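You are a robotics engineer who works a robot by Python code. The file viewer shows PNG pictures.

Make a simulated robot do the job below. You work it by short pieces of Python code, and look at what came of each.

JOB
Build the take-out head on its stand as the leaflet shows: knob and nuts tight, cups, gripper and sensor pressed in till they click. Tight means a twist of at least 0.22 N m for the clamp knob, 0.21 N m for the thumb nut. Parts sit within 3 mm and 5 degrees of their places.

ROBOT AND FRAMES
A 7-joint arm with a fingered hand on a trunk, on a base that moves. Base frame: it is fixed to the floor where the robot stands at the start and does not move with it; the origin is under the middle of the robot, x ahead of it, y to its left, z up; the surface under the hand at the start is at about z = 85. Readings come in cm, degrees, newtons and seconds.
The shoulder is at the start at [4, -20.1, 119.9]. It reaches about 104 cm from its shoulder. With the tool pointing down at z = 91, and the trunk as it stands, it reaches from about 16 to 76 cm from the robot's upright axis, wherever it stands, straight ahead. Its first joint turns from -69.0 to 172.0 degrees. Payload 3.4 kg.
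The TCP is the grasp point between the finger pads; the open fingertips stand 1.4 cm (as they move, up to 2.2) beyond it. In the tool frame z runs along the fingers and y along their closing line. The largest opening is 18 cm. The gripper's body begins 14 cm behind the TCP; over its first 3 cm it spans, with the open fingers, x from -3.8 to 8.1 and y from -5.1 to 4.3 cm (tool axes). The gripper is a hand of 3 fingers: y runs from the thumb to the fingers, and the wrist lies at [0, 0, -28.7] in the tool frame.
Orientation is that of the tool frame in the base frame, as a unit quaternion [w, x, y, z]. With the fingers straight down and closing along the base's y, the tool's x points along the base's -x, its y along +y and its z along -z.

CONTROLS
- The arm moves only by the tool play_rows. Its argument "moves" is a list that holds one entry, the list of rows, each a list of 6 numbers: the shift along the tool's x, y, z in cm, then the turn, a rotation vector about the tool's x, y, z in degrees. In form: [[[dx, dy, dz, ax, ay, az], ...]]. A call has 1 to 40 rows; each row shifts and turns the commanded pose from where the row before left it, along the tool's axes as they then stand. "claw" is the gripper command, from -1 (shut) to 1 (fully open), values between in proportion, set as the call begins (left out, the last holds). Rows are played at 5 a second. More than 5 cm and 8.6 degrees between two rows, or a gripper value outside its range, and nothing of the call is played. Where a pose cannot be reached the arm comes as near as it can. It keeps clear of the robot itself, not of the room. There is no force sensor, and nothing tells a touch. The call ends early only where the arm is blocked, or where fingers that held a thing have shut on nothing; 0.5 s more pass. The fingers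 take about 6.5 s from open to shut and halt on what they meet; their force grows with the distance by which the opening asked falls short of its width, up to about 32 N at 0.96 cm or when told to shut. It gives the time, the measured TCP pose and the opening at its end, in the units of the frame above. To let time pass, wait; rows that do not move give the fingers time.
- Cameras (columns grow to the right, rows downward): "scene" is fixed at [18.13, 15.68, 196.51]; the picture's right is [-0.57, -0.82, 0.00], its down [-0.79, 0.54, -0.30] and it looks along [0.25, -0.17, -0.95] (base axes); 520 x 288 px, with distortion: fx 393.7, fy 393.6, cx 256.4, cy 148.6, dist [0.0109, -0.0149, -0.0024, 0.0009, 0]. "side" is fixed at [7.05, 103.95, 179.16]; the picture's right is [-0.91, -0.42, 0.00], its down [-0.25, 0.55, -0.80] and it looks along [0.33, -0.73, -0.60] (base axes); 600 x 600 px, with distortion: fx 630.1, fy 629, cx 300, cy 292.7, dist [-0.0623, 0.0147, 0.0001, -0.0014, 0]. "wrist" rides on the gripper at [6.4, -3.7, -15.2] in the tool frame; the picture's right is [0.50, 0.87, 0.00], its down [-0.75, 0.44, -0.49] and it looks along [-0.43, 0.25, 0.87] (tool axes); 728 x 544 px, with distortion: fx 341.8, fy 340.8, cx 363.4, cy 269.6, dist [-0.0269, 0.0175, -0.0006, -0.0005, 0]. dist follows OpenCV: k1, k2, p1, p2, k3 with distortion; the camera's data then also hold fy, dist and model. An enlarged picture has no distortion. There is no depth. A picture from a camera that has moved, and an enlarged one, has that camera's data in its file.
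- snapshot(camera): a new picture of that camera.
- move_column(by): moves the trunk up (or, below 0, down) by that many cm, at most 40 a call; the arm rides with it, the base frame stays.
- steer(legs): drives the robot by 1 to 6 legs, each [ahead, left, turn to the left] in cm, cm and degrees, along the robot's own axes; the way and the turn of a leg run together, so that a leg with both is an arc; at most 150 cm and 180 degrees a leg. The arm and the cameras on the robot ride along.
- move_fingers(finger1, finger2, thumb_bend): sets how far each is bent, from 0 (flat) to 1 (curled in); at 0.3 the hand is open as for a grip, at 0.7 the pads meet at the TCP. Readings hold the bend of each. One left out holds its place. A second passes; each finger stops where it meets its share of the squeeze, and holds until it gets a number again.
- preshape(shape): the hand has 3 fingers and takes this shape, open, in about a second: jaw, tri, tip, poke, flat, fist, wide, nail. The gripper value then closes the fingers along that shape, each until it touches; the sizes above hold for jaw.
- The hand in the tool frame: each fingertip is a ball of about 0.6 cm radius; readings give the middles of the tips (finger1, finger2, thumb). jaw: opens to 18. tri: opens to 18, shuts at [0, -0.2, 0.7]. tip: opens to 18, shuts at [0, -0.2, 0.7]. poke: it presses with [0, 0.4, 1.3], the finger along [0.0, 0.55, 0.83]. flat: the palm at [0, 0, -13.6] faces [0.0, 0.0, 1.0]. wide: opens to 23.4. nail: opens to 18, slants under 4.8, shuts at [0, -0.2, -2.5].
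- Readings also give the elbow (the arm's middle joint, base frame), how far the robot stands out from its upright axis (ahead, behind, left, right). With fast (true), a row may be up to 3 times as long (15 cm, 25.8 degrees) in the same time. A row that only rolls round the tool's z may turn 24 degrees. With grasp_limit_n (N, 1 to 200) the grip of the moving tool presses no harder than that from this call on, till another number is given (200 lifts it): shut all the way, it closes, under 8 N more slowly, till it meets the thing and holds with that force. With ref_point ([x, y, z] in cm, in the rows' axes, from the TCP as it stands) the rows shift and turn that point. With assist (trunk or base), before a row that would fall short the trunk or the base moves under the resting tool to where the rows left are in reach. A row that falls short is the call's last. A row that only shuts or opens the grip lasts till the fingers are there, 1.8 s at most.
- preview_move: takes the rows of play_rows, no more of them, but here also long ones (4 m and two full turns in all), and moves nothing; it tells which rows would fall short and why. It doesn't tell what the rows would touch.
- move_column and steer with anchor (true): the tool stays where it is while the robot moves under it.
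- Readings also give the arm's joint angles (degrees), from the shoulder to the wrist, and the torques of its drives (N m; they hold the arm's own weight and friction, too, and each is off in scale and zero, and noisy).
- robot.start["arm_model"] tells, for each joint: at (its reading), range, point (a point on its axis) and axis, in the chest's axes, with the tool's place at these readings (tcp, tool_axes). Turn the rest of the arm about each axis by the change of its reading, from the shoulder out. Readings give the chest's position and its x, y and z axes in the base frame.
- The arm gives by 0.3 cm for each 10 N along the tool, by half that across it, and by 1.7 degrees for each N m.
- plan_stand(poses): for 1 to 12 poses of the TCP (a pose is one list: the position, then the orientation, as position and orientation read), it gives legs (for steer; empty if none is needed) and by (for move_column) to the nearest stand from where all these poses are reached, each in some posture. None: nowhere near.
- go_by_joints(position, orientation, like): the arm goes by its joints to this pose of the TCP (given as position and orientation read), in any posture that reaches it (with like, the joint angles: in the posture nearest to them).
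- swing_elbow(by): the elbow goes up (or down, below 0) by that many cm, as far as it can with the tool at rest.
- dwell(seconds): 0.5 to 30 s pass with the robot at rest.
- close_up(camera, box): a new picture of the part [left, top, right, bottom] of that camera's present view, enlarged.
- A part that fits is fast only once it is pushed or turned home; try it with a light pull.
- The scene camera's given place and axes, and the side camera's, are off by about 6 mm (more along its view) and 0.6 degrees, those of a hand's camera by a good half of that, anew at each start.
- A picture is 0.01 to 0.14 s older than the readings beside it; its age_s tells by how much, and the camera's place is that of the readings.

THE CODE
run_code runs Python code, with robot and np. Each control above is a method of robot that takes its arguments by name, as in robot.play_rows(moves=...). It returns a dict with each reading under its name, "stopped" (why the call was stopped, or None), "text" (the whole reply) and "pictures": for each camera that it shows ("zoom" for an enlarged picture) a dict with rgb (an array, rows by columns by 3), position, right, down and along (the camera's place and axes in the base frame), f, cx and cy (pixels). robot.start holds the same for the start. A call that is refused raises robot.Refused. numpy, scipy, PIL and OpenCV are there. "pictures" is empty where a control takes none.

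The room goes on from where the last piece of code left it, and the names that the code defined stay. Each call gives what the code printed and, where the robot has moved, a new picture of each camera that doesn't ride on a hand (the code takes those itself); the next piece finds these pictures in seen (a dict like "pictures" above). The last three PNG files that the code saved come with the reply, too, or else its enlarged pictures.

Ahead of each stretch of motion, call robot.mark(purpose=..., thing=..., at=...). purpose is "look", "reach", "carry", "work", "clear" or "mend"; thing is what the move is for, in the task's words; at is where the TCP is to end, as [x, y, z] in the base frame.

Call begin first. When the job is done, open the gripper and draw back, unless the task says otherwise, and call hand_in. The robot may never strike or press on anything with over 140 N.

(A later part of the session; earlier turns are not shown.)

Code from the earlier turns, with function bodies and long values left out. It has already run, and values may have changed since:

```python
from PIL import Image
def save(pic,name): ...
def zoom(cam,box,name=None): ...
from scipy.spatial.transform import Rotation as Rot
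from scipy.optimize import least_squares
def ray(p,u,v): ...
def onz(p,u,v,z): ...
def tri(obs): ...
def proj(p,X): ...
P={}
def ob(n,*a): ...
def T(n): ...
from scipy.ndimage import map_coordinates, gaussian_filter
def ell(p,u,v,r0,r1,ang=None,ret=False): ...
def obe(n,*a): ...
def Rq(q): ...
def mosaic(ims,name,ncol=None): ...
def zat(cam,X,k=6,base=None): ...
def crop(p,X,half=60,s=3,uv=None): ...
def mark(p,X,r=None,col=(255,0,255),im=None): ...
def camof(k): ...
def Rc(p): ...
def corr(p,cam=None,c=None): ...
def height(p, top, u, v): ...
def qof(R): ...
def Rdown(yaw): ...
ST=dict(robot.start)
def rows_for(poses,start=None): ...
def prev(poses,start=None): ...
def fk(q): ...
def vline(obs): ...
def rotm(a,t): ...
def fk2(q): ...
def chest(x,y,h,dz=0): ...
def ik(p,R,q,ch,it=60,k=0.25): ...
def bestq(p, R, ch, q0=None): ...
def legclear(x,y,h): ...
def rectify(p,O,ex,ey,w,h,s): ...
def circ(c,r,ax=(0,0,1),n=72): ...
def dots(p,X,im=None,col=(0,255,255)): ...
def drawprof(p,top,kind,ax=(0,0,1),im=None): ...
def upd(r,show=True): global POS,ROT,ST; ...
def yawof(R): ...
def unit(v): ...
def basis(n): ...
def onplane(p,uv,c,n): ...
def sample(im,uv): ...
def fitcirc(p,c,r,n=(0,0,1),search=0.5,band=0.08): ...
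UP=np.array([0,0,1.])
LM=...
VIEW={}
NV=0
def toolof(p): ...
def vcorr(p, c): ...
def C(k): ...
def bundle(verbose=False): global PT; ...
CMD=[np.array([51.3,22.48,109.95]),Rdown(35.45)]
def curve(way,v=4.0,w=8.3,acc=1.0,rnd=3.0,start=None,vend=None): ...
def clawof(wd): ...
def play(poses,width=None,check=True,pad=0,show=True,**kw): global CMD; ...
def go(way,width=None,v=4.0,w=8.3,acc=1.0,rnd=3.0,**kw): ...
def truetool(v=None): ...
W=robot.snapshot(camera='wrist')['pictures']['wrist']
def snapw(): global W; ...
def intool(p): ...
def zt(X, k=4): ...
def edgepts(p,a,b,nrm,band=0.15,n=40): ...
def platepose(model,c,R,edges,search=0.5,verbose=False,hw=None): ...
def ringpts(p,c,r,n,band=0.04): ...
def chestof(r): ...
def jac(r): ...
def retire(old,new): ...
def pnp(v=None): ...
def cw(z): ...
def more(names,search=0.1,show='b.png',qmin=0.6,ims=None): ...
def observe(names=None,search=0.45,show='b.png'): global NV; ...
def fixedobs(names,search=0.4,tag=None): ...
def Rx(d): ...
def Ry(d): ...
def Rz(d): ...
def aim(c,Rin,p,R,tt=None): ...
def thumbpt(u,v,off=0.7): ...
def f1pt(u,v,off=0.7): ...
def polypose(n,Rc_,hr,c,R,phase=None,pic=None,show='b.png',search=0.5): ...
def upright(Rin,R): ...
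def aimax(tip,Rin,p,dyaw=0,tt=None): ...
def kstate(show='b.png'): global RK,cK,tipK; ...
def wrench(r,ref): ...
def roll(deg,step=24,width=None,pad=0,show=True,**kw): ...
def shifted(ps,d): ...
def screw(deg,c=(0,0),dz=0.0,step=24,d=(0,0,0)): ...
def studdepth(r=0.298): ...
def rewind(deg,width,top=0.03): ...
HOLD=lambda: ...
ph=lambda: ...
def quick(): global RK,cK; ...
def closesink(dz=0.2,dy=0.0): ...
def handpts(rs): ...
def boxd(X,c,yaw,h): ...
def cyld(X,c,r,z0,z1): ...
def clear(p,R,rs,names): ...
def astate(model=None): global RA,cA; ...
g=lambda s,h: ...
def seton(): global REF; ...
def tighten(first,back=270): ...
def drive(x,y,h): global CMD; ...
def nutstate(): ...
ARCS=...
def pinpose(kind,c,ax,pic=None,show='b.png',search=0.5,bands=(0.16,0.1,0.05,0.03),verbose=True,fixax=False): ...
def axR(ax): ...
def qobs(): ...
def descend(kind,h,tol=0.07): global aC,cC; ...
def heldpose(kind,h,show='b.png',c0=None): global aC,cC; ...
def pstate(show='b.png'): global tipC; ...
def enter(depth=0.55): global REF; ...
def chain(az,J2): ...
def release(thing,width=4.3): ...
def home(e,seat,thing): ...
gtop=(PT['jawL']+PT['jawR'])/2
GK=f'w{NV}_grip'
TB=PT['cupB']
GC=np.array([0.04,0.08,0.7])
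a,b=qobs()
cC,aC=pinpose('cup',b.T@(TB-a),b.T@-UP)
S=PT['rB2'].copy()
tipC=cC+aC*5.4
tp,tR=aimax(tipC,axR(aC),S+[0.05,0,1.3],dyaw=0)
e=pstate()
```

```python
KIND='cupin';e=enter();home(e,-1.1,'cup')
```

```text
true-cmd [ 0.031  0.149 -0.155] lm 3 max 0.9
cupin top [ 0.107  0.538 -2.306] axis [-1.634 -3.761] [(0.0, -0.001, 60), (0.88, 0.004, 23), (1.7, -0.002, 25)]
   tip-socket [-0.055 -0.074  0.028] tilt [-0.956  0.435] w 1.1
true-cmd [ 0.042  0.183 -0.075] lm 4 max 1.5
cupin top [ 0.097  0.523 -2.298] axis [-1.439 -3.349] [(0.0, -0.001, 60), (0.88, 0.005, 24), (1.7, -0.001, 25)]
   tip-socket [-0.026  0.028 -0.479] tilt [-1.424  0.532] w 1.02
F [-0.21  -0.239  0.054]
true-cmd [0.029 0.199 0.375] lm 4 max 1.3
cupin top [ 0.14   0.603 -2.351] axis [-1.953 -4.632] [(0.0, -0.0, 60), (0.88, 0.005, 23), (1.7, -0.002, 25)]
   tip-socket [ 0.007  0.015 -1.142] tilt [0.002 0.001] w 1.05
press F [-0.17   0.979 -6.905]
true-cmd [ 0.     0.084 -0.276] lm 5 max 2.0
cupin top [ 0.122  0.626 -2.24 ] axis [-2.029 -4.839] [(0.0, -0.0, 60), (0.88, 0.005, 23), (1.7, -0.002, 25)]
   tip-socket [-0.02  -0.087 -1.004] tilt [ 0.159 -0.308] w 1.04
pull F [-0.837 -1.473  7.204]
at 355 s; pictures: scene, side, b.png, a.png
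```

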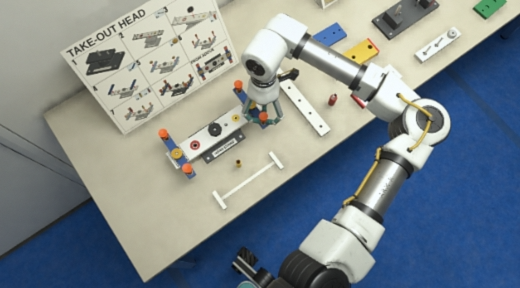

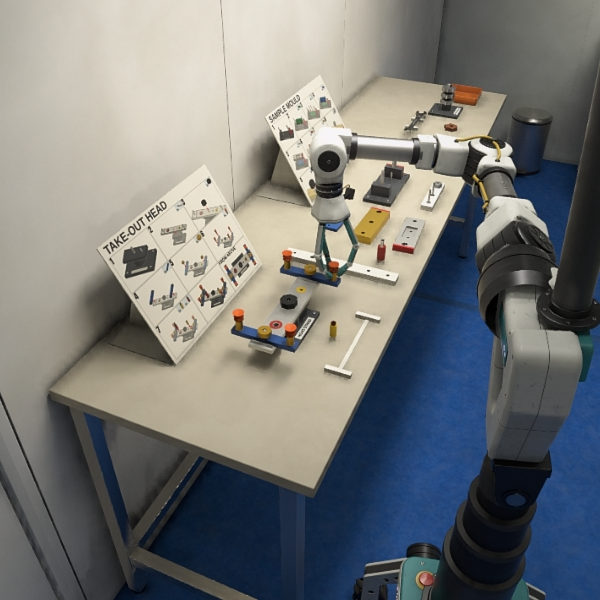

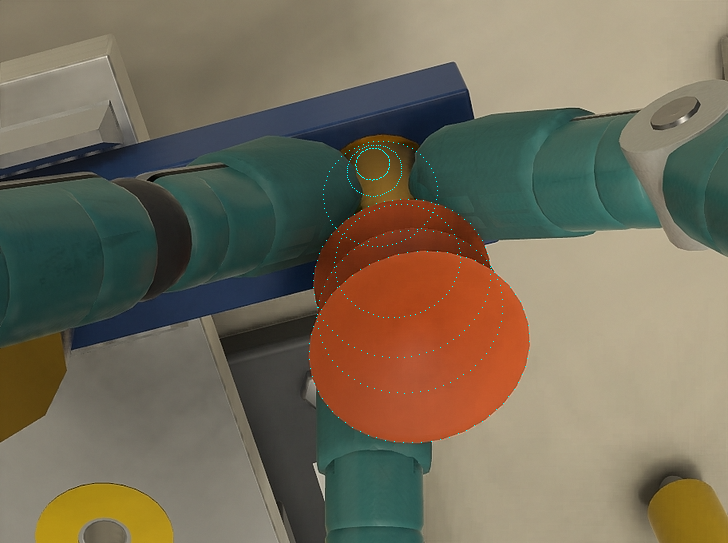

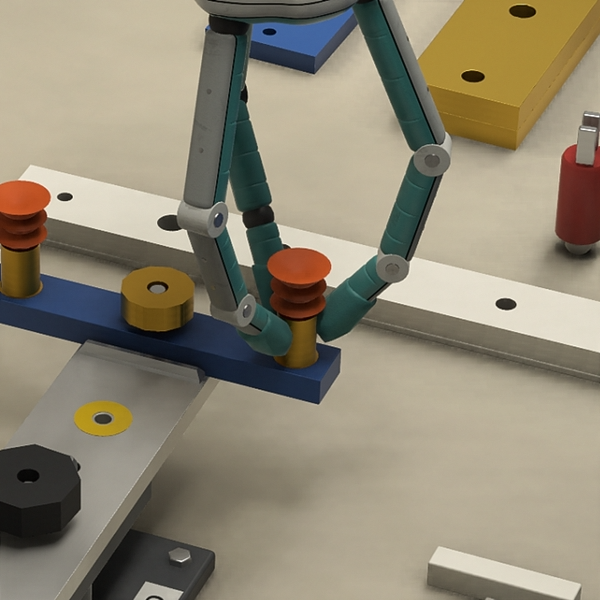

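```python
for i in range(2): pstate(None)
z=robot.close_up(camera='scene',box=[130,40,240,125]);save(z['pictures']['zoom'],'a.png')
z=robot.close_up(camera='scene',box=[190,42,240,82]);save(z['pictures']['zoom'],'b.png')
z=robot.close_up(camera='side',box=[180,235,270,325]);save(z['pictures']['zoom'],'c.png')
print(ST['joint angles'] if 'joint angles' in ST else ST.keys(), yawof(CMD[1]))
```

```text
true-cmd [-0.     0.084 -0.276] lm 5 max 2.0
cupin top [ 0.122  0.626 -2.239] axis [-2.021 -4.831] [(0.0, -0.001, 60), (0.88, 0.005, 23), (1.7, -0.002, 25)]
   tip-socket [-0.021 -0.087 -1.004] tilt [ 0.148 -0.311] w 1.04
true-cmd [-0.     0.083 -0.276] lm 5 max 2.0
cupin top [ 0.12   0.627 -2.237] axis [-2.025 -4.841] [(0.0, -0.001, 60), (0.88, 0.004, 23), (1.7, -0.002, 25)]
   tip-socket [-0.02  -0.086 -1.006] tilt [ 0.158 -0.314] w 1.04
[-51.6, 89.4, 60.2, 101.6, -86.1, 98.4, 67.2] 47.95488271319589
at 355 s; pictures: a.png, b.png, c.png
```

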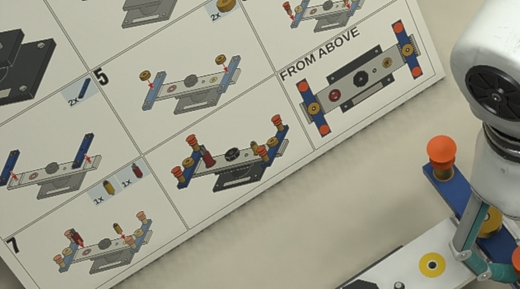

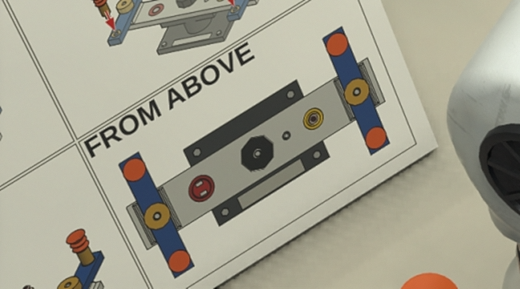

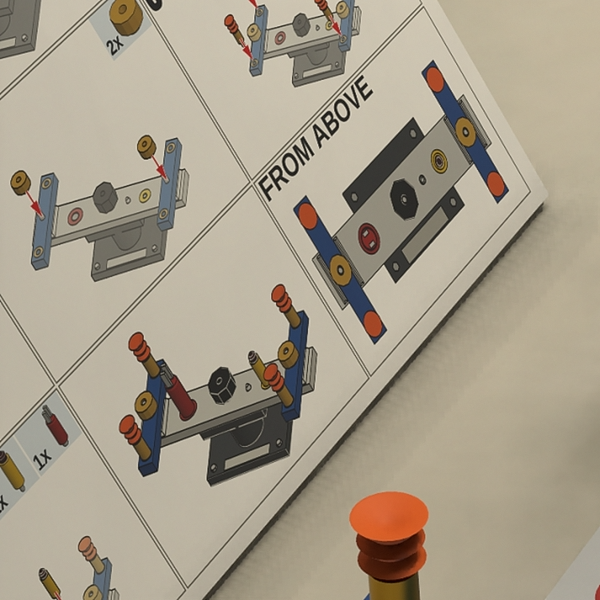

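```python
LM.pop('rB2');release('cup')
a,b=qobs();c_,a_=pinpose('cupin',b.T@(S+[0,0,4.3]-a),b.T@-UP,show='a.png');PT['cupB2']=a+b@c_;print('cup top',PT['cupB2'],np.degrees((b@a_)[:2]))
assert abs(PT['cupB2'][2]-96.6)<0.2
LM['cupB2']=(1.25,UP)
gtop=(PT['jawL']+PT['jawR'])/2
robot.mark(purpose='reach',thing='gripper',at=list(map(float,gtop+[0,0,-2.5])))
R1=Rdown(-12);hp=gtop+[0,0,2.8]
go([(hp+[0.6,3,3.5],Rdown(-6)),(hp,R1)],4.8,v=3,acc=0.7,rnd=2.2,show=False)
a,b=qobs();GK2=zt(b.T@(gtop+[0,0,-2]-a),4.5);save(GK2,'b.png');save(W,'c.png');print(ST['joint angles'],ST['fingertips'],ST['width'])
```

```text
true-cmd [-0.011  0.194 -0.078] lm 8 max 2.2
cupin top [-0.029 -0.251  3.208] axis [-1.992 -4.716] [(0.0, -0.0, 59), (0.88, 0.003, 19), (1.7, -0.001, 25)]
cup top [50.047 -9.447 96.593] [0.174 0.081]
true-cmd [0.052 0.188 0.053] lm 6 max 0.8
[-46.0, 69.3, 73.0, 88.7, -105.2, 110.4, 93.2] [[2.59, 1.56, 0.66], [-2.62, 1.41, 0.77], [0.0, -3.08, 0.68]] 4.89
at 360 s; pictures: scene, side, a.png, b.png, c.png
```

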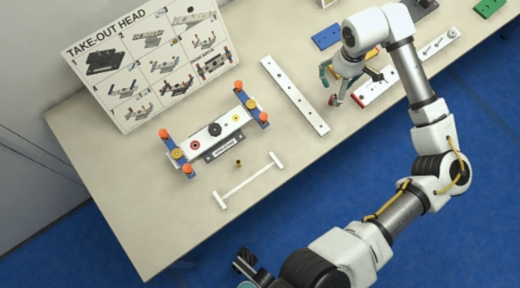

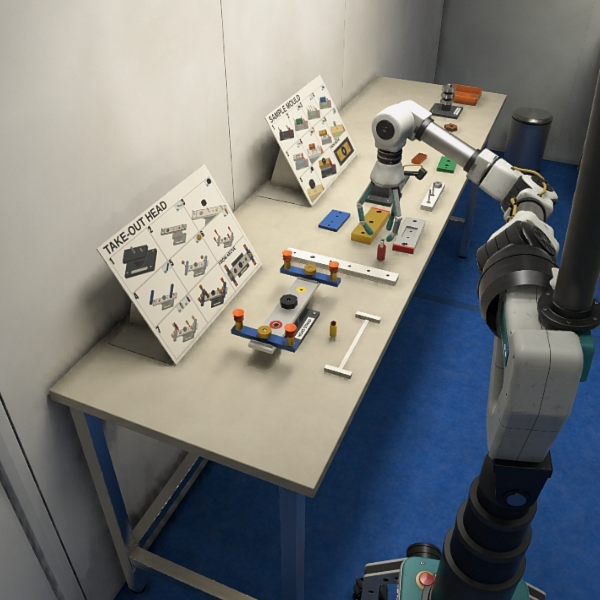

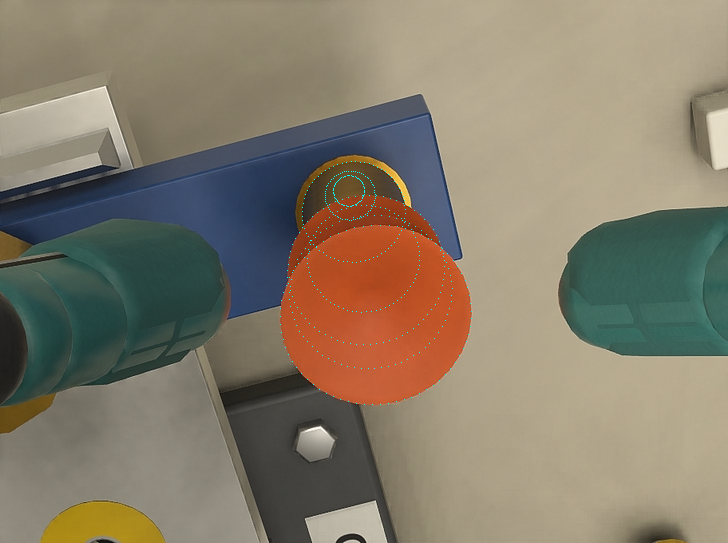

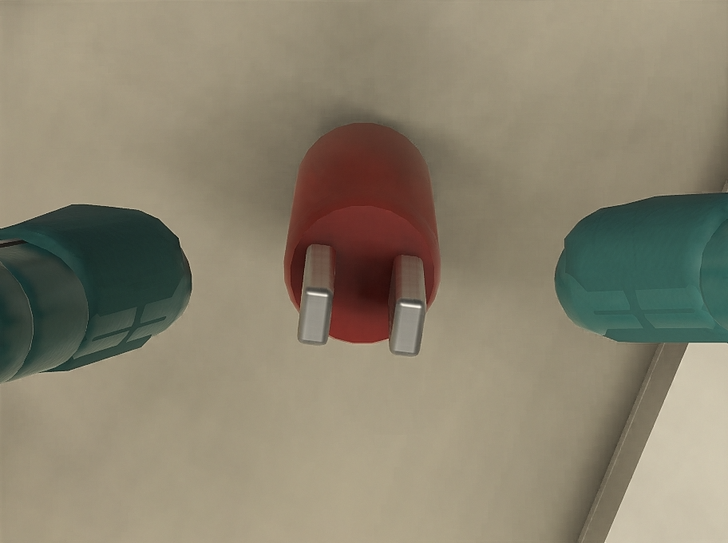

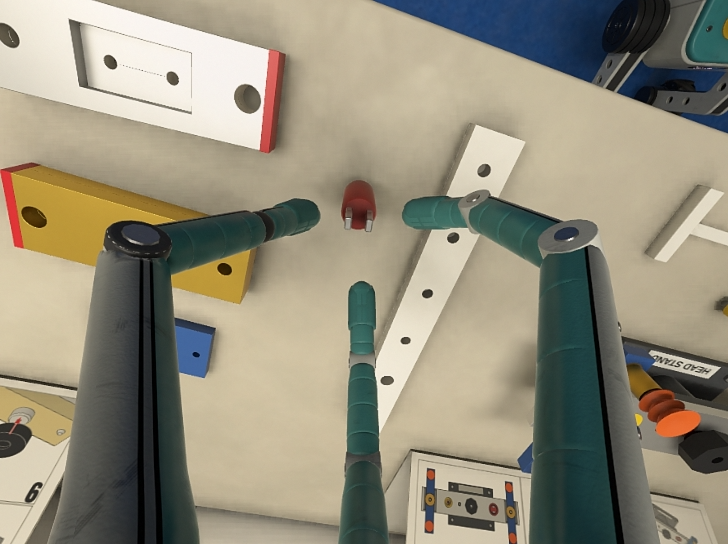

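```python
ARCS['grip']=[(1.75,1.1,180,18),(1.75,1.1,100,22),(1.75,1.1,-100,22),(5.65,1.1,0,60)]
cC,aC=pinpose('grip',b.T@(gtop-a),b.T@-UP,search=0,bands=(0.3,0.2,0.1,0.05,0.03),fixax=True)
print(a+b@cC,gtop)
z=zt(cC+aC*2,8);save(z,'a.png');GK3=z
save(zat('side',gtop+[0,0,-3],10),'c.png')
```

```text
grip top [-0.054 -0.161  3.27 ] axis [-0.203  0.252] [(1.75, 0.002, 72), (5.65, -0.003, 24)]
[ 45.39  -31.668  91.358] [ 45.33  -31.676  91.774]
at 360 s; pictures: b.png, a.png, c.png
```

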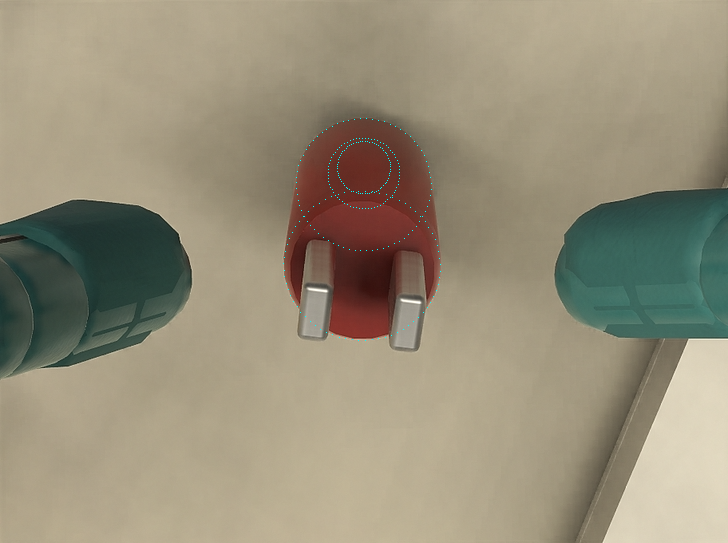

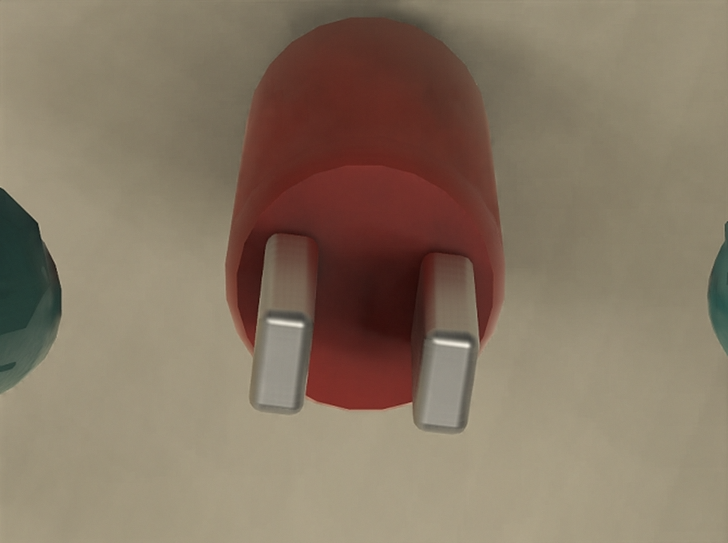

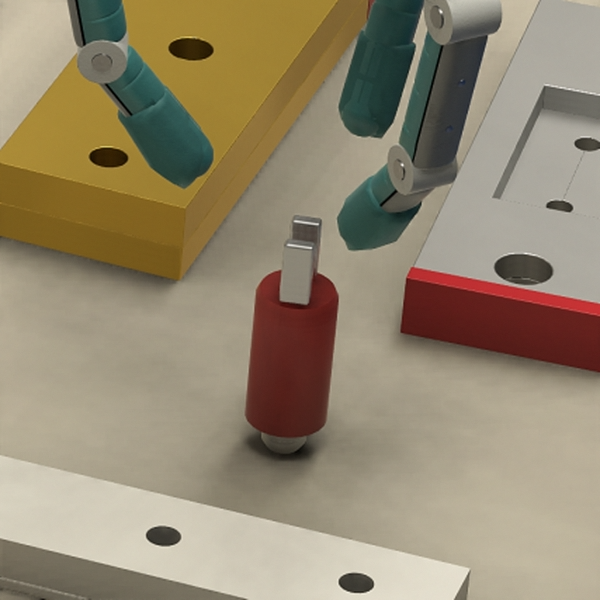

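```python
GD=dict(jw=0.2,jl=0.4,js=0.6,ha=1.6,ra=1.0,hb=1.9,rb=1.1,hc=5.65)
def gedges(c,R,oc,D,use):
    P=[];T=[];N=[]
    v=R.T@(oc-c);a0=np.arctan2(v[1],v[0])
    def arc(n,h,r,am,da,k):
        A=a0+np.radians(am+np.linspace(-da,da,k));P.append(np.c_[r*np.cos(A),r*np.sin(A),np.full(k,h)]);T.append(np.c_[-np.sin(A),np.cos(A),0*A]);N.extend([n]*k)
    def seg(n,p,q,k):
        p=np.array(p,float);q=np.array(q,float);P.append(p+np.outer(np.linspace(0,1,k),q-p));T.append(np.tile(unit(q-p),(k,1)));N.extend([n]*k)
    sy=np.sign(v[1])
    for s in (-1,1):
        x=s*D['js']
        seg('jfar',[x-.1,-sy*(D['jl']-.01),0.03],[x+.1,-sy*(D['jl']-.01),0.03],8)
        seg('jbase',[x-.1,sy*D['jl'],D['ha']],[x+.1,sy*D['jl'],D['ha']],6)
        for t in (-1,1): seg('jside',[x+t*D['jw'],-.28,0.06],[x+t*D['jw'],.28,0.06],10)
    arc('face',D['ha'],D['ra'],0,70,30);arc('far',D['ha'],D['ra'],182,16,10)
    arc('sh',D['hb'],D['rb'],100,14,12);arc('sh',D['hb'],D['rb'],-100,14,12)
    if 'b' in use: arc('bot',D['hc'],D['rb'],0,70 if 's' in use else 28,24)
    P=np.vstack(P);T=np.vstack(T);return c+P@R.T,T@R.T,np.array(N)
def edgeobs(z,P,T,band):
    im=gaussian_filter(z['rgb'].astype(float),(0.8,0.8,0));uv=proj(z,P);t=proj(z,P+T*0.01)-uv;n=np.c_[-t[:,1],t[:,0]];n/=np.linalg.norm(n,axis=1)[:,None]
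    sc=z['f']/np.linalg.norm(P-z['position'],axis=1).mean();rr=np.linspace(-band,band,61)*sc
    s=sample(im,(uv[:,None]+n[:,None]*rr[None,:,None]).reshape(-1,2)).reshape(len(P),61,3);s=np.concatenate([s,2*(s[...,:1]-s[...,2:])],2)
    g=np.linalg.norm(gaussian_filter(np.gradient(s,axis=1),(0,2,0)),axis=2);k=g.argmax(1)
    return uv+n*rr[k][:,None],n/sc*((k>1)&(k<59))[:,None]
def gpose(c,R,z=None,use='b',bands=(0.12,0.07,0.04,0.025),show='b.png',ed=None,D=None):
    z=z or zt(c+R[:,2]*2.2,5);oc=z['position'];ed=ed or gedges;D=D or GD
    for band in bands:
        P,T,N=ed(c,R,oc,D,use);U,n=edgeobs(z,P,T,band)
        f=lambda x:((proj(z,ed(c+x[:3],Rot.from_rotvec(x[3:]).as_matrix()@R,oc,D,use)[0])-U)*n).sum(1)
        s=least_squares(lambda x:np.r_[f(x),x*0.003],np.zeros(6),loss='cauchy',f_scale=band/5);c=c+s.x[:3];R=Rot.from_rotvec(s.x[3:]).as_matrix()@R
    fu=s.fun[:-6];print('top',c,'axis',np.degrees(R[:2,2]),[(str(k),round(float(np.median(fu[N==k])),3),int((np.abs(fu[N==k])<.012).mean()*100)) for k in dict.fromkeys(N)])
    if show: Image.fromarray(dots(z,ed(c,R,oc,D,use)[0],None)).save(show)
    return c,R
Rg=b.T@Rz(99.2)@np.diag([1,-1,-1.]);cg=b.T@(gtop-a)
cg,Rg=gpose(cg,Rg,GK3,'bs');print(a+b@cg,np.degrees(np.arctan2(*(b@Rg)[1::-1,0])),np.degrees((b@Rg)[:2,2]))
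print({k:GK[k] for k in GK if k!='rgb'});save(GK,'a.png')
```

```text
top [ 0.035 -0.197  2.926] axis [-0.399  0.231] [('jfar', -0.001, 100), ('jbase', -0.019, 16), ('jside', 0.002, 92), ('face', 0.001, 100), ('far', -0.016, 10), ('sh', -0.003, 100), ('bot', -0.001, 100)]
[ 45.297 -31.684  91.701] 100.26865547846216 [ 0.233 -0.04 ]
Traceback (most recent call last):
  File "code119", line 36, in <module>
    print({k:GK[k] for k in GK if k!='rgb'});save(GK,'a.png')
             ~~^^^
TypeError: string indices must be integers, not 'str'
at 360 s; pictures: b.png
```

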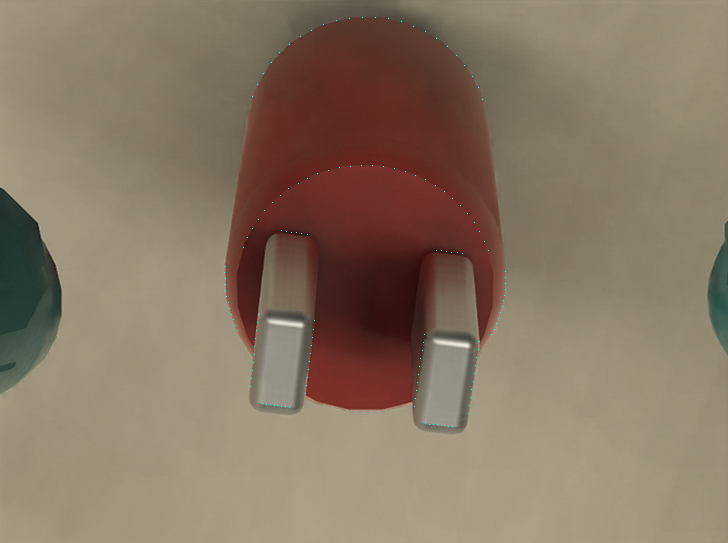

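```python
HG=3.2;print(GC)
Rt=upright(np.eye(3),b);tp,tR=aim(GC,np.eye(3),a+b@(cg+Rg[:,2]*HG),Rt)
m=(CMD[0]-tp)[2];gw=(a+b@cg,b@Rg)
go([(tp+[0,0,m-1.0],tR),(tp,tR)],3.9,v=1.3,acc=0.4,rnd=0.4,show=False)
a,b=qobs();cg,Rg=gpose(b.T@(gw[0]-a),b.T@gw[1],use='bs',bands=(0.15,0.08,0.04,0.025));e=cg+Rg[:,2]*HG-GC;print('off',e,a+b@cg,np.degrees((b@Rg)[:2,2]),ST['fingertips'])
```

```text
[0.04 0.08 0.7 ]
true-cmd [0.102 0.086 0.011] lm 6 max 1.1
top [ 0.132  0.166 -2.544] axis [-0.351 -0.095] [('jfar', -0.006, 75), ('jbase', -0.006, 66), ('jside', 0.003, 65), ('face', 0.001, 100), ('far', -0.018, 10), ('sh', -0.003, 79), ('bot', -0.001, 100)]
off [ 0.072  0.081 -0.044] [ 45.292 -31.689  91.704] [ 0.243 -0.073] [[2.15, 1.35, 0.77], [-2.18, 1.32, 0.77], [0.01, -2.57, 0.82]]
at 362 s; pictures: scene, side, b.png
```

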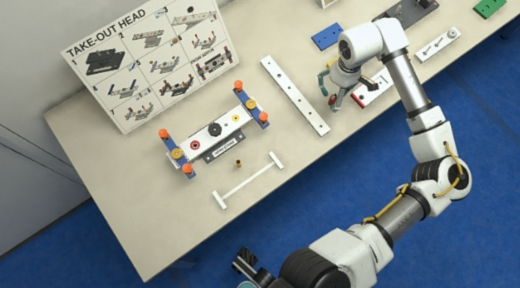

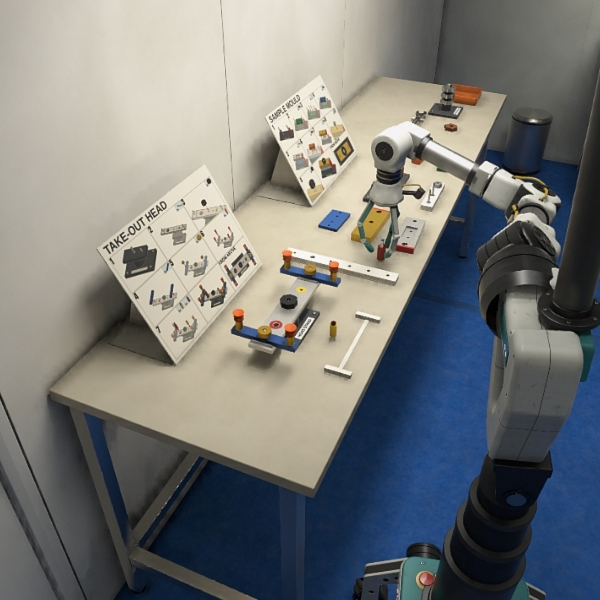

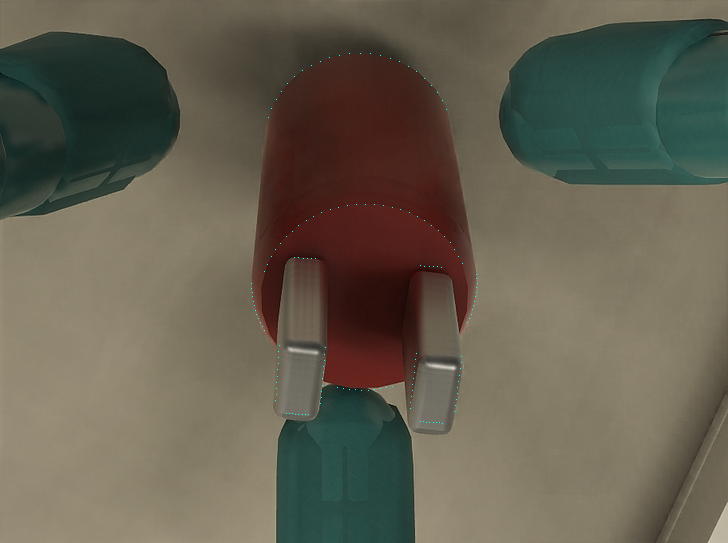

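```python
play(HOLD(),0,pad=1,show=False,grasp_limit_n=16)
a,b=qobs();print(ST['width'],ST['fingertips'])
z=zt(cg+Rg[:,2]*2.2,5)
c1=fitcirc(z,cg+Rg[:,2]*1.6,1.0,-Rg[:,2],0.6,0.1)[0];tipg=cg+Rg[:,2]*6.6;ax=unit(tipg-c1)
R0=Rot.from_rotvec(np.cross(Rg[:,2],ax)).as_matrix()@Rg
cg2,Rg2=gpose(c1-ax*1.6,R0,z,'b');print(a+b@cg2,np.degrees(np.arctan2(*(b@Rg2)[1::-1,0])),np.degrees((b@Rg2)[:2,2]),a+b@(cg2+Rg2[:,2]*6.6))
save(zat('side',gtop+[0,0,-2],7),'a.png')
```

```text
true-cmd [ 0.101  0.095 -0.023] lm 7 max 0.9
1.77 [[1.28, 0.81, 0.7], [-1.2, 0.64, 0.71], [-0.02, -1.26, 0.62]]
top [ 0.112  0.156 -2.74 ] axis [-0.392 -1.213] [('jfar', -0.001, 87), ('jbase', -0.0, 91), ('jside', 0.001, 70), ('face', 0.002, 96), ('far', 0.0, 80), ('sh', -0.005, 75), ('bot', -0.001, 100)]
[ 45.307 -31.694  91.866] 95.47037633202119 [ 0.083 -1.173] [ 45.316 -31.829  85.267]
at 364 s; pictures: scene, side, b.png, a.png
```

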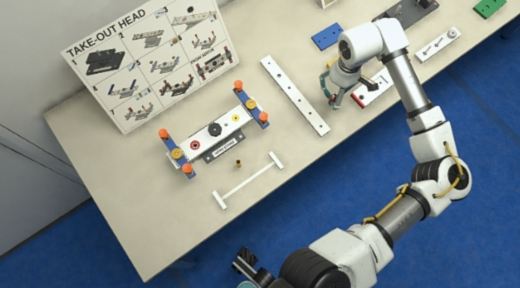

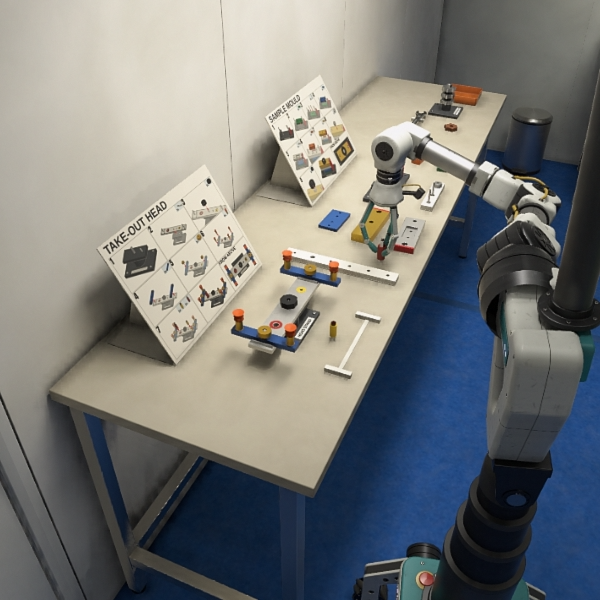

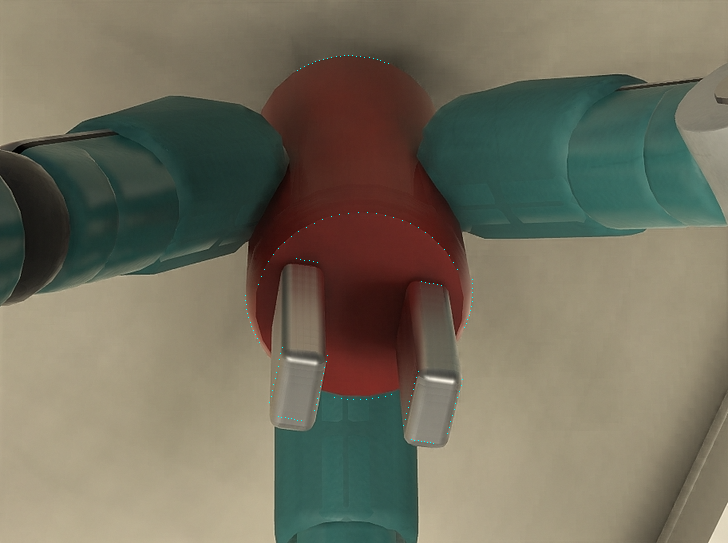

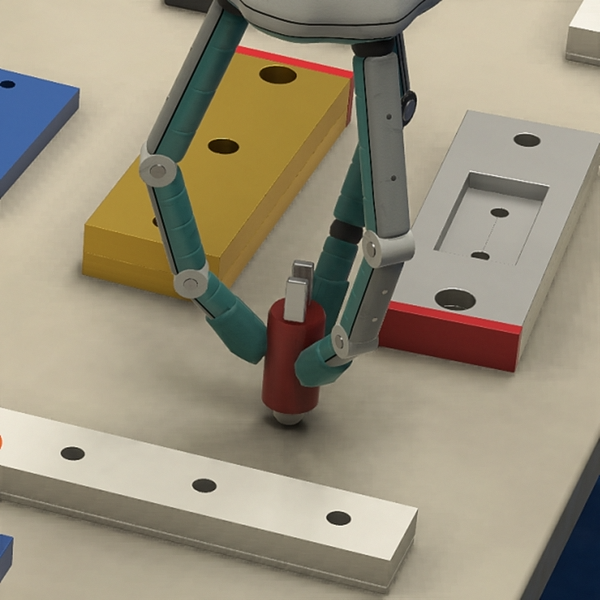

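```python
cg,Rg=cg2,Rg2;S=PT['sRed2'].copy();RG=Rz(181.47)@np.diag([1,-1,-1.])
def gstate(use='b',show='b.png'):
    global cg,Rg,tipC,cC,aC
    a,b=qobs();snapw();cg,Rg=gpose(cg,Rg,None,use,show=show);cC,aC=cg,Rg[:,2];tipC=cg+Rg[:,2]*6.6;e=a+b@tipC-S
    print('   tip-socket',e,'tilt',np.degrees((b@aC)[:2]),'az',np.degrees(np.arctan2(*(b@Rg)[1::-1,0]))%360,'w',ST['width']);return e
tipC=cg+Rg[:,2]*6.6
robot.mark(purpose='carry',thing='gripper',at=list(map(float,S+[0,0,2.9])))
tp,tR=aim(tipC,Rg,S+[0.05,-0.1,1.5],RG)
from scipy.spatial.transform import Slerp
sl=Slerp([0,1],Rot.from_matrix([CMD[1],tR]))
go([(CMD[0]+[0,0,8],CMD[1]),(np.array([48,-19,103]),sl(0.3).as_matrix()),(tp+[-1,-4,5],sl(0.95).as_matrix()),(tp,tR)],v=3.2,acc=0.6,rnd=3,show=False)
LM.pop('sRed2');e=gstate();save(W,'a.png');print(ST['joint angles'])
```

```text
true-cmd [-0.023  0.128 -0.089] lm 5 max 3.0
top [ 0.136  0.123 -2.766] axis [-0.35  -0.938] [('jfar', -0.001, 81), ('jbase', -0.003, 100), ('jside', 0.0, 92), ('face', 0.015, 43), ('far', 0.0, 100), ('sh', -0.01, 50), ('bot', -0.0, 100)]
   tip-socket [-0.075 -0.117  1.46 ] tilt [-0.2   -0.281] az 185.3144594964456 w 1.72
[-48.9, 120.5, 48.7, 102.4, -73.4, 79.9, 64.5]
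at 369 s; pictures: scene, side, b.png, a.png
```

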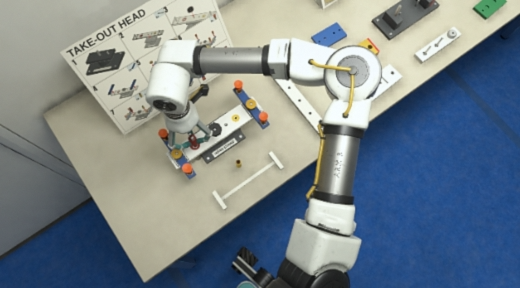

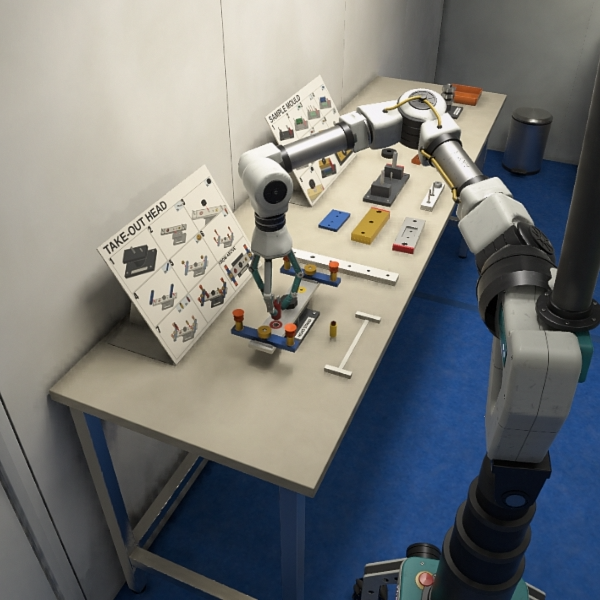

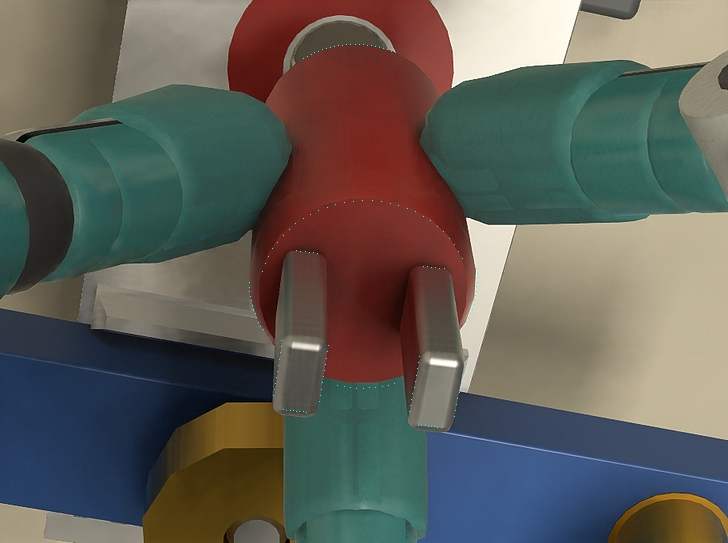

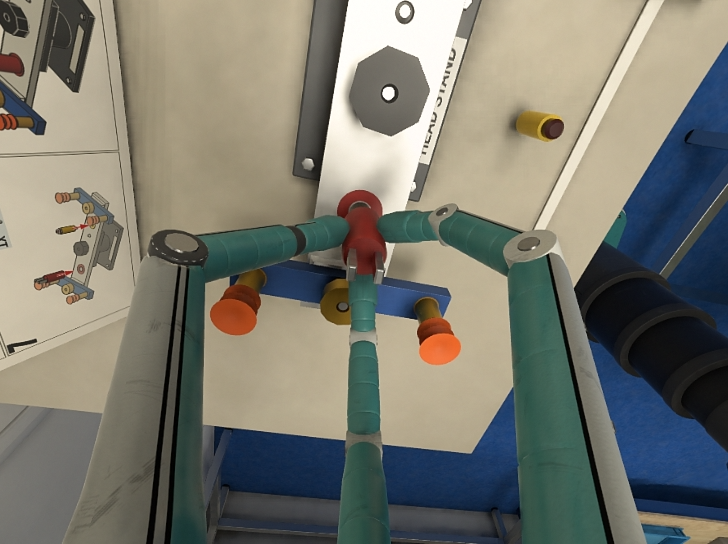

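```python
a,b=truetool();St=b.T@(S-a);z=zt(St,7);n=b.T@UP
im=None
for r in (0.62,0.76,1.5): im=dots(z,circ(St,r,n),im)
Image.fromarray(im).save('a.png')
tp,tR=aim(tipC,Rg,S+[0,0,0.3],RG);go([(tp+[0,0,0.4],tR),(tp,tR)],v=0.5,w=3,acc=0.25,rnd=0.2,show=False)
e=gstate();REF=list(ST['joint torques']);save(zat('side',S+[0,0,2],7),'c.png')
```

```text
true-cmd [-0.054  0.154 -0.134] lm 5 max 3.3
top [ 0.112  0.062 -2.78 ] axis [ 0.428 -0.991] [('jfar', -0.001, 100), ('jbase', -0.016, 16), ('jside', -0.0, 92), ('face', 0.005, 80), ('far', 0.0, 90), ('sh', -0.005, 83), ('bot', 0.0, 79)]
   tip-socket [ 0.036 -0.07   0.268] tilt [ 0.162 -0.92 ] az 181.23465042998097 w 1.73
at 370 s; pictures: scene, side, a.png, b.png, c.png
```

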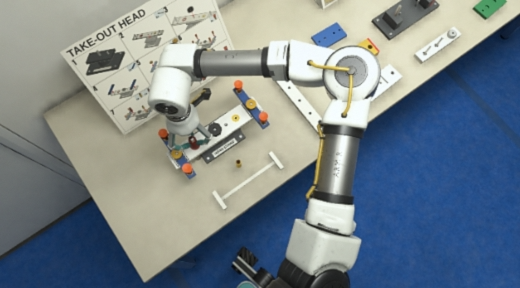

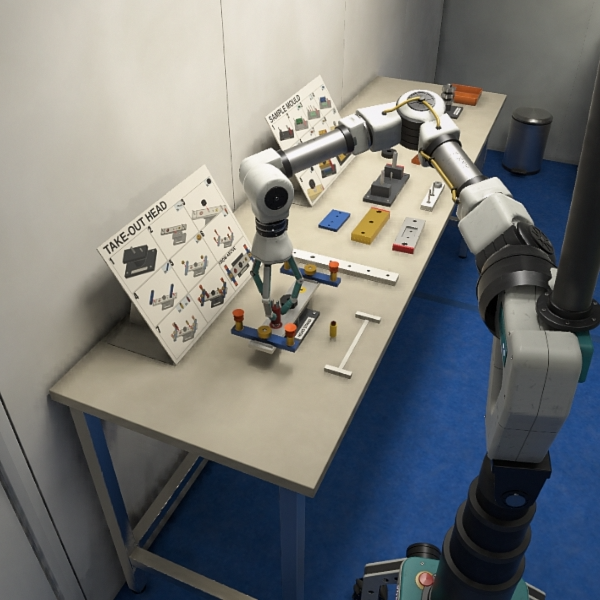

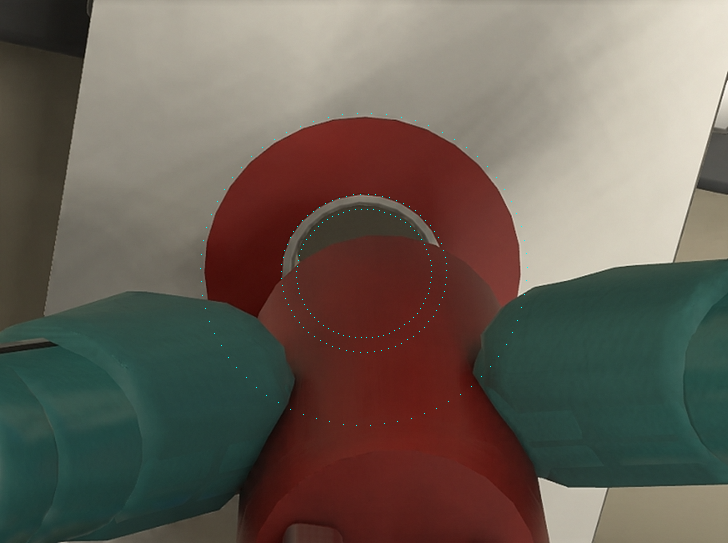

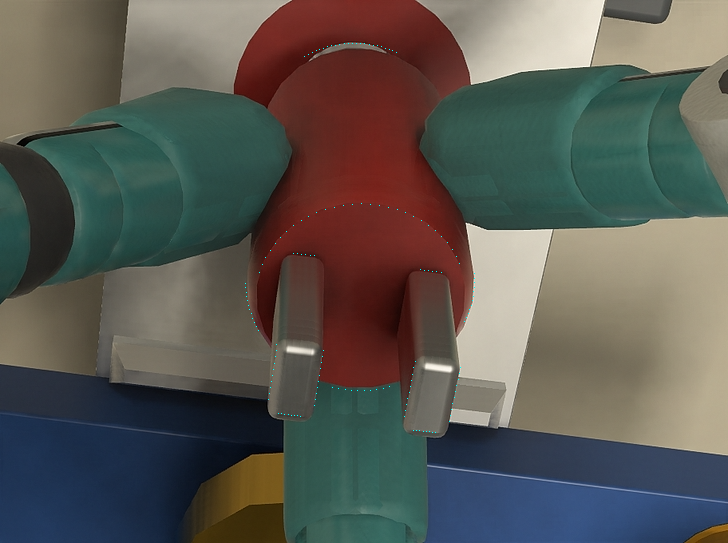

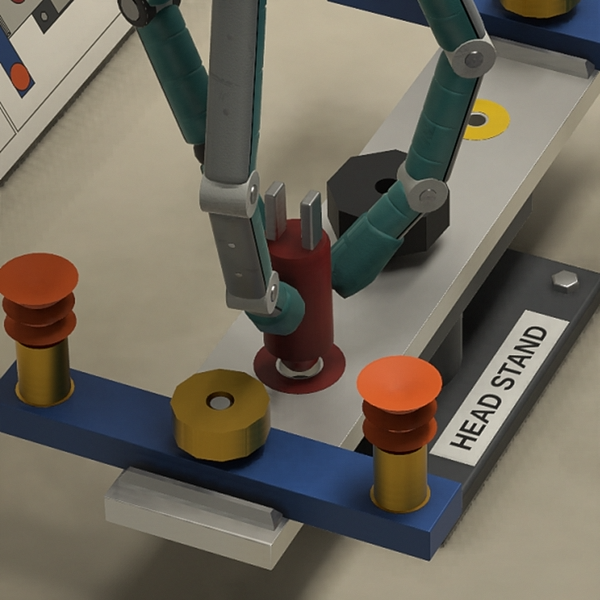

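```python
c0=np.array([0.136,0.1,-2.766]);ax0=unit(np.r_[np.radians([-0.8,-0.4]),1]);R0=Rot.from_rotvec(np.cross(Rg[:,2],ax0)).as_matrix()@Rg
a,b=truetool()
for use,bd,sh in (('',(0.07,0.04,0.025),'a.png'),('b',(0.05,0.04,0.025),'b.png')):
    c_,R_=gpose(c0,R0,None,use,bd,sh);print(a+b@(c_+R_[:,2]*6.6)-S,np.degrees((b@R_)[:2,2]),np.degrees(np.arctan2(*(b@R_)[1::-1,0]))%360)
```

```text
top [ 0.04   0.091 -2.768] axis [ 2.875 -1.942] [('jfar', 0.0, 100), ('jbase', -0.006, 100), ('jside', -0.0, 90), ('face', 0.01, 56), ('far', -0.004, 100), ('sh', -0.0, 87)]
[ 0.042 -0.295  0.268] [ 0.239 -3.544] 181.3947169867154
top [ 0.097  0.07  -2.749] axis [ 0.025 -0.532] [('jfar', -0.001, 93), ('jbase', -0.002, 100), ('jside', -0.001, 90), ('face', 0.016, 40), ('far', 0.0, 100), ('sh', -0.006, 91), ('bot', 0.0, 87)]
[-0.001  0.008  0.237] [-0.136 -0.386] 181.47620850638867
at 370 s; pictures: a.png, b.png
```

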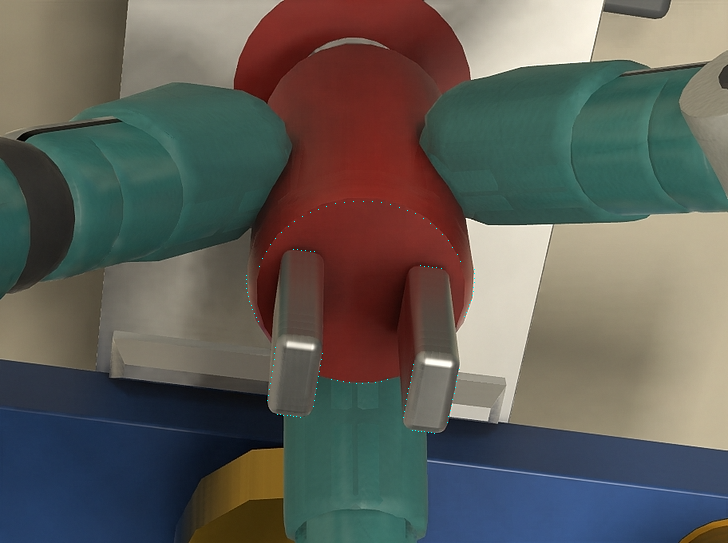

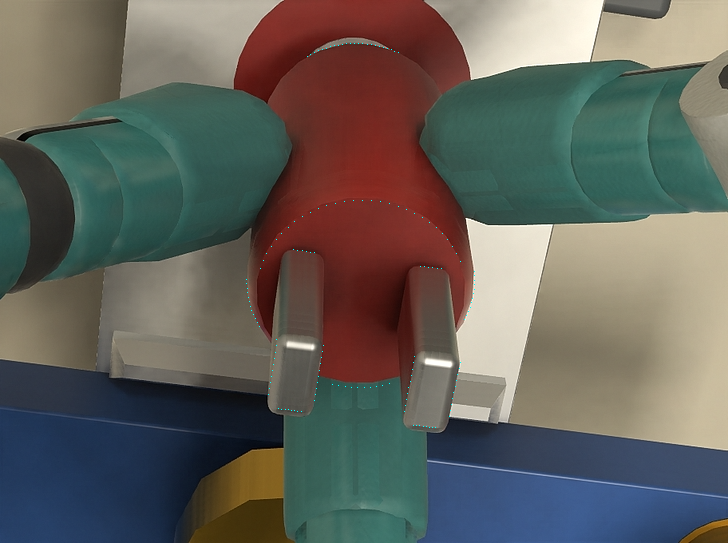

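```python
cg,Rg=c_,R_
play([(CMD[0]+[0,0,-0.2*i],CMD[1]) for i in (1,2,3,4)],show=False)
e=gstate();print('F',wrench(ST,REF));save(zat('side',S+[0,0,2],7),'c.png')
```

```text
true-cmd [-0.064  0.161 -0.076] lm 4 max 3.0
top [ 0.086  0.077 -2.759] axis [ 0.92  -1.258] [('jfar', 0.0, 93), ('jbase', -0.001, 100), ('jside', 0.001, 85), ('face', 0.002, 96), ('far', 0.0, 90), ('sh', -0.003, 91), ('bot', 0.0, 79)]
   tip-socket [ 0.03  -0.097 -0.493] tilt [ 0.238 -1.476] az 180.05642393378267 w 1.73
F [-0.753  0.749 -0.464]
at 371 s; pictures: scene, side, b.png, c.png
```

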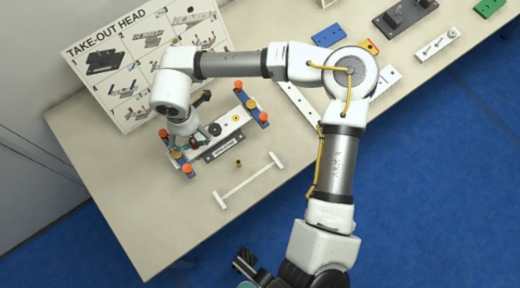

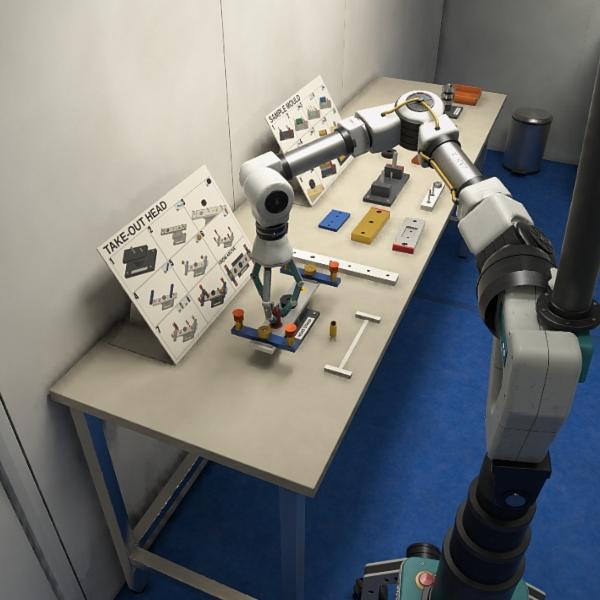

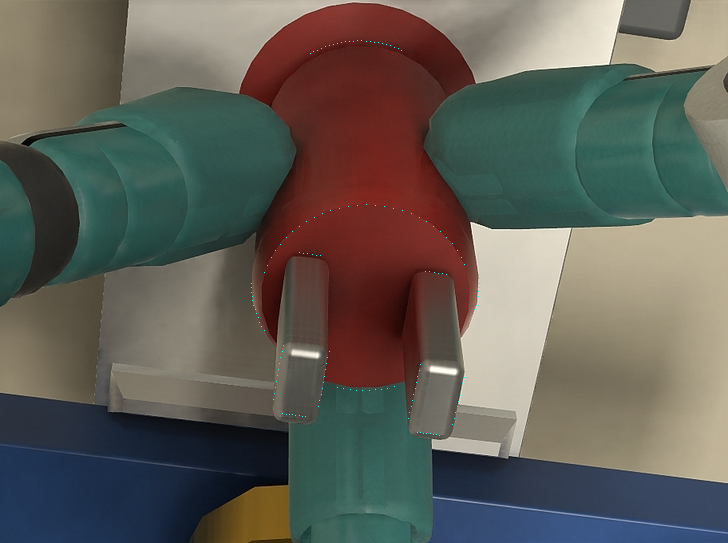

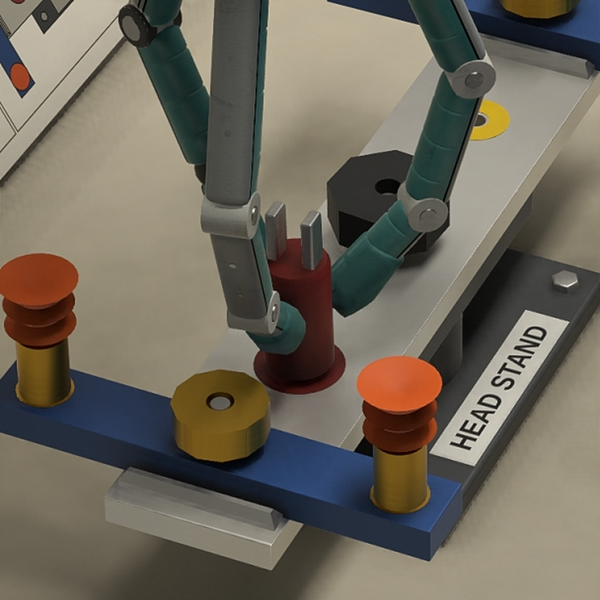

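```python
robot.mark(purpose='work',thing='gripper',at=list(map(float,CMD[0]+[0,0,-0.5])))
play([(CMD[0]+[0,0,-1.08*(i+1)/6],Rz(min(1,(i+1)/2)*0.8)@CMD[1]) for i in range(6)],show=False)
e1=gstate();print('press F',wrench(ST,REF));save(zat('side',S+[0,0,2],7),'c.png')
```

```text
true-cmd [-0.074  0.155  0.57 ] lm 4 max 3.3
top [ 0.14   0.044 -2.863] axis [ 0.079 -0.831] [('jfar', -0.002, 93), ('jbase', -0.0, 100), ('jside', 0.0, 90), ('face', 0.015, 43), ('far', 0.0, 100), ('sh', -0.007, 83), ('bot', -0.0, 100)]
   tip-socket [ 0.034 -0.049 -0.825] tilt [ 0.321 -0.409] az 182.15003314089205 w 1.81
press F [ -0.722   3.81  -13.92 ]
at 373 s; pictures: scene, side, b.png, c.png
```

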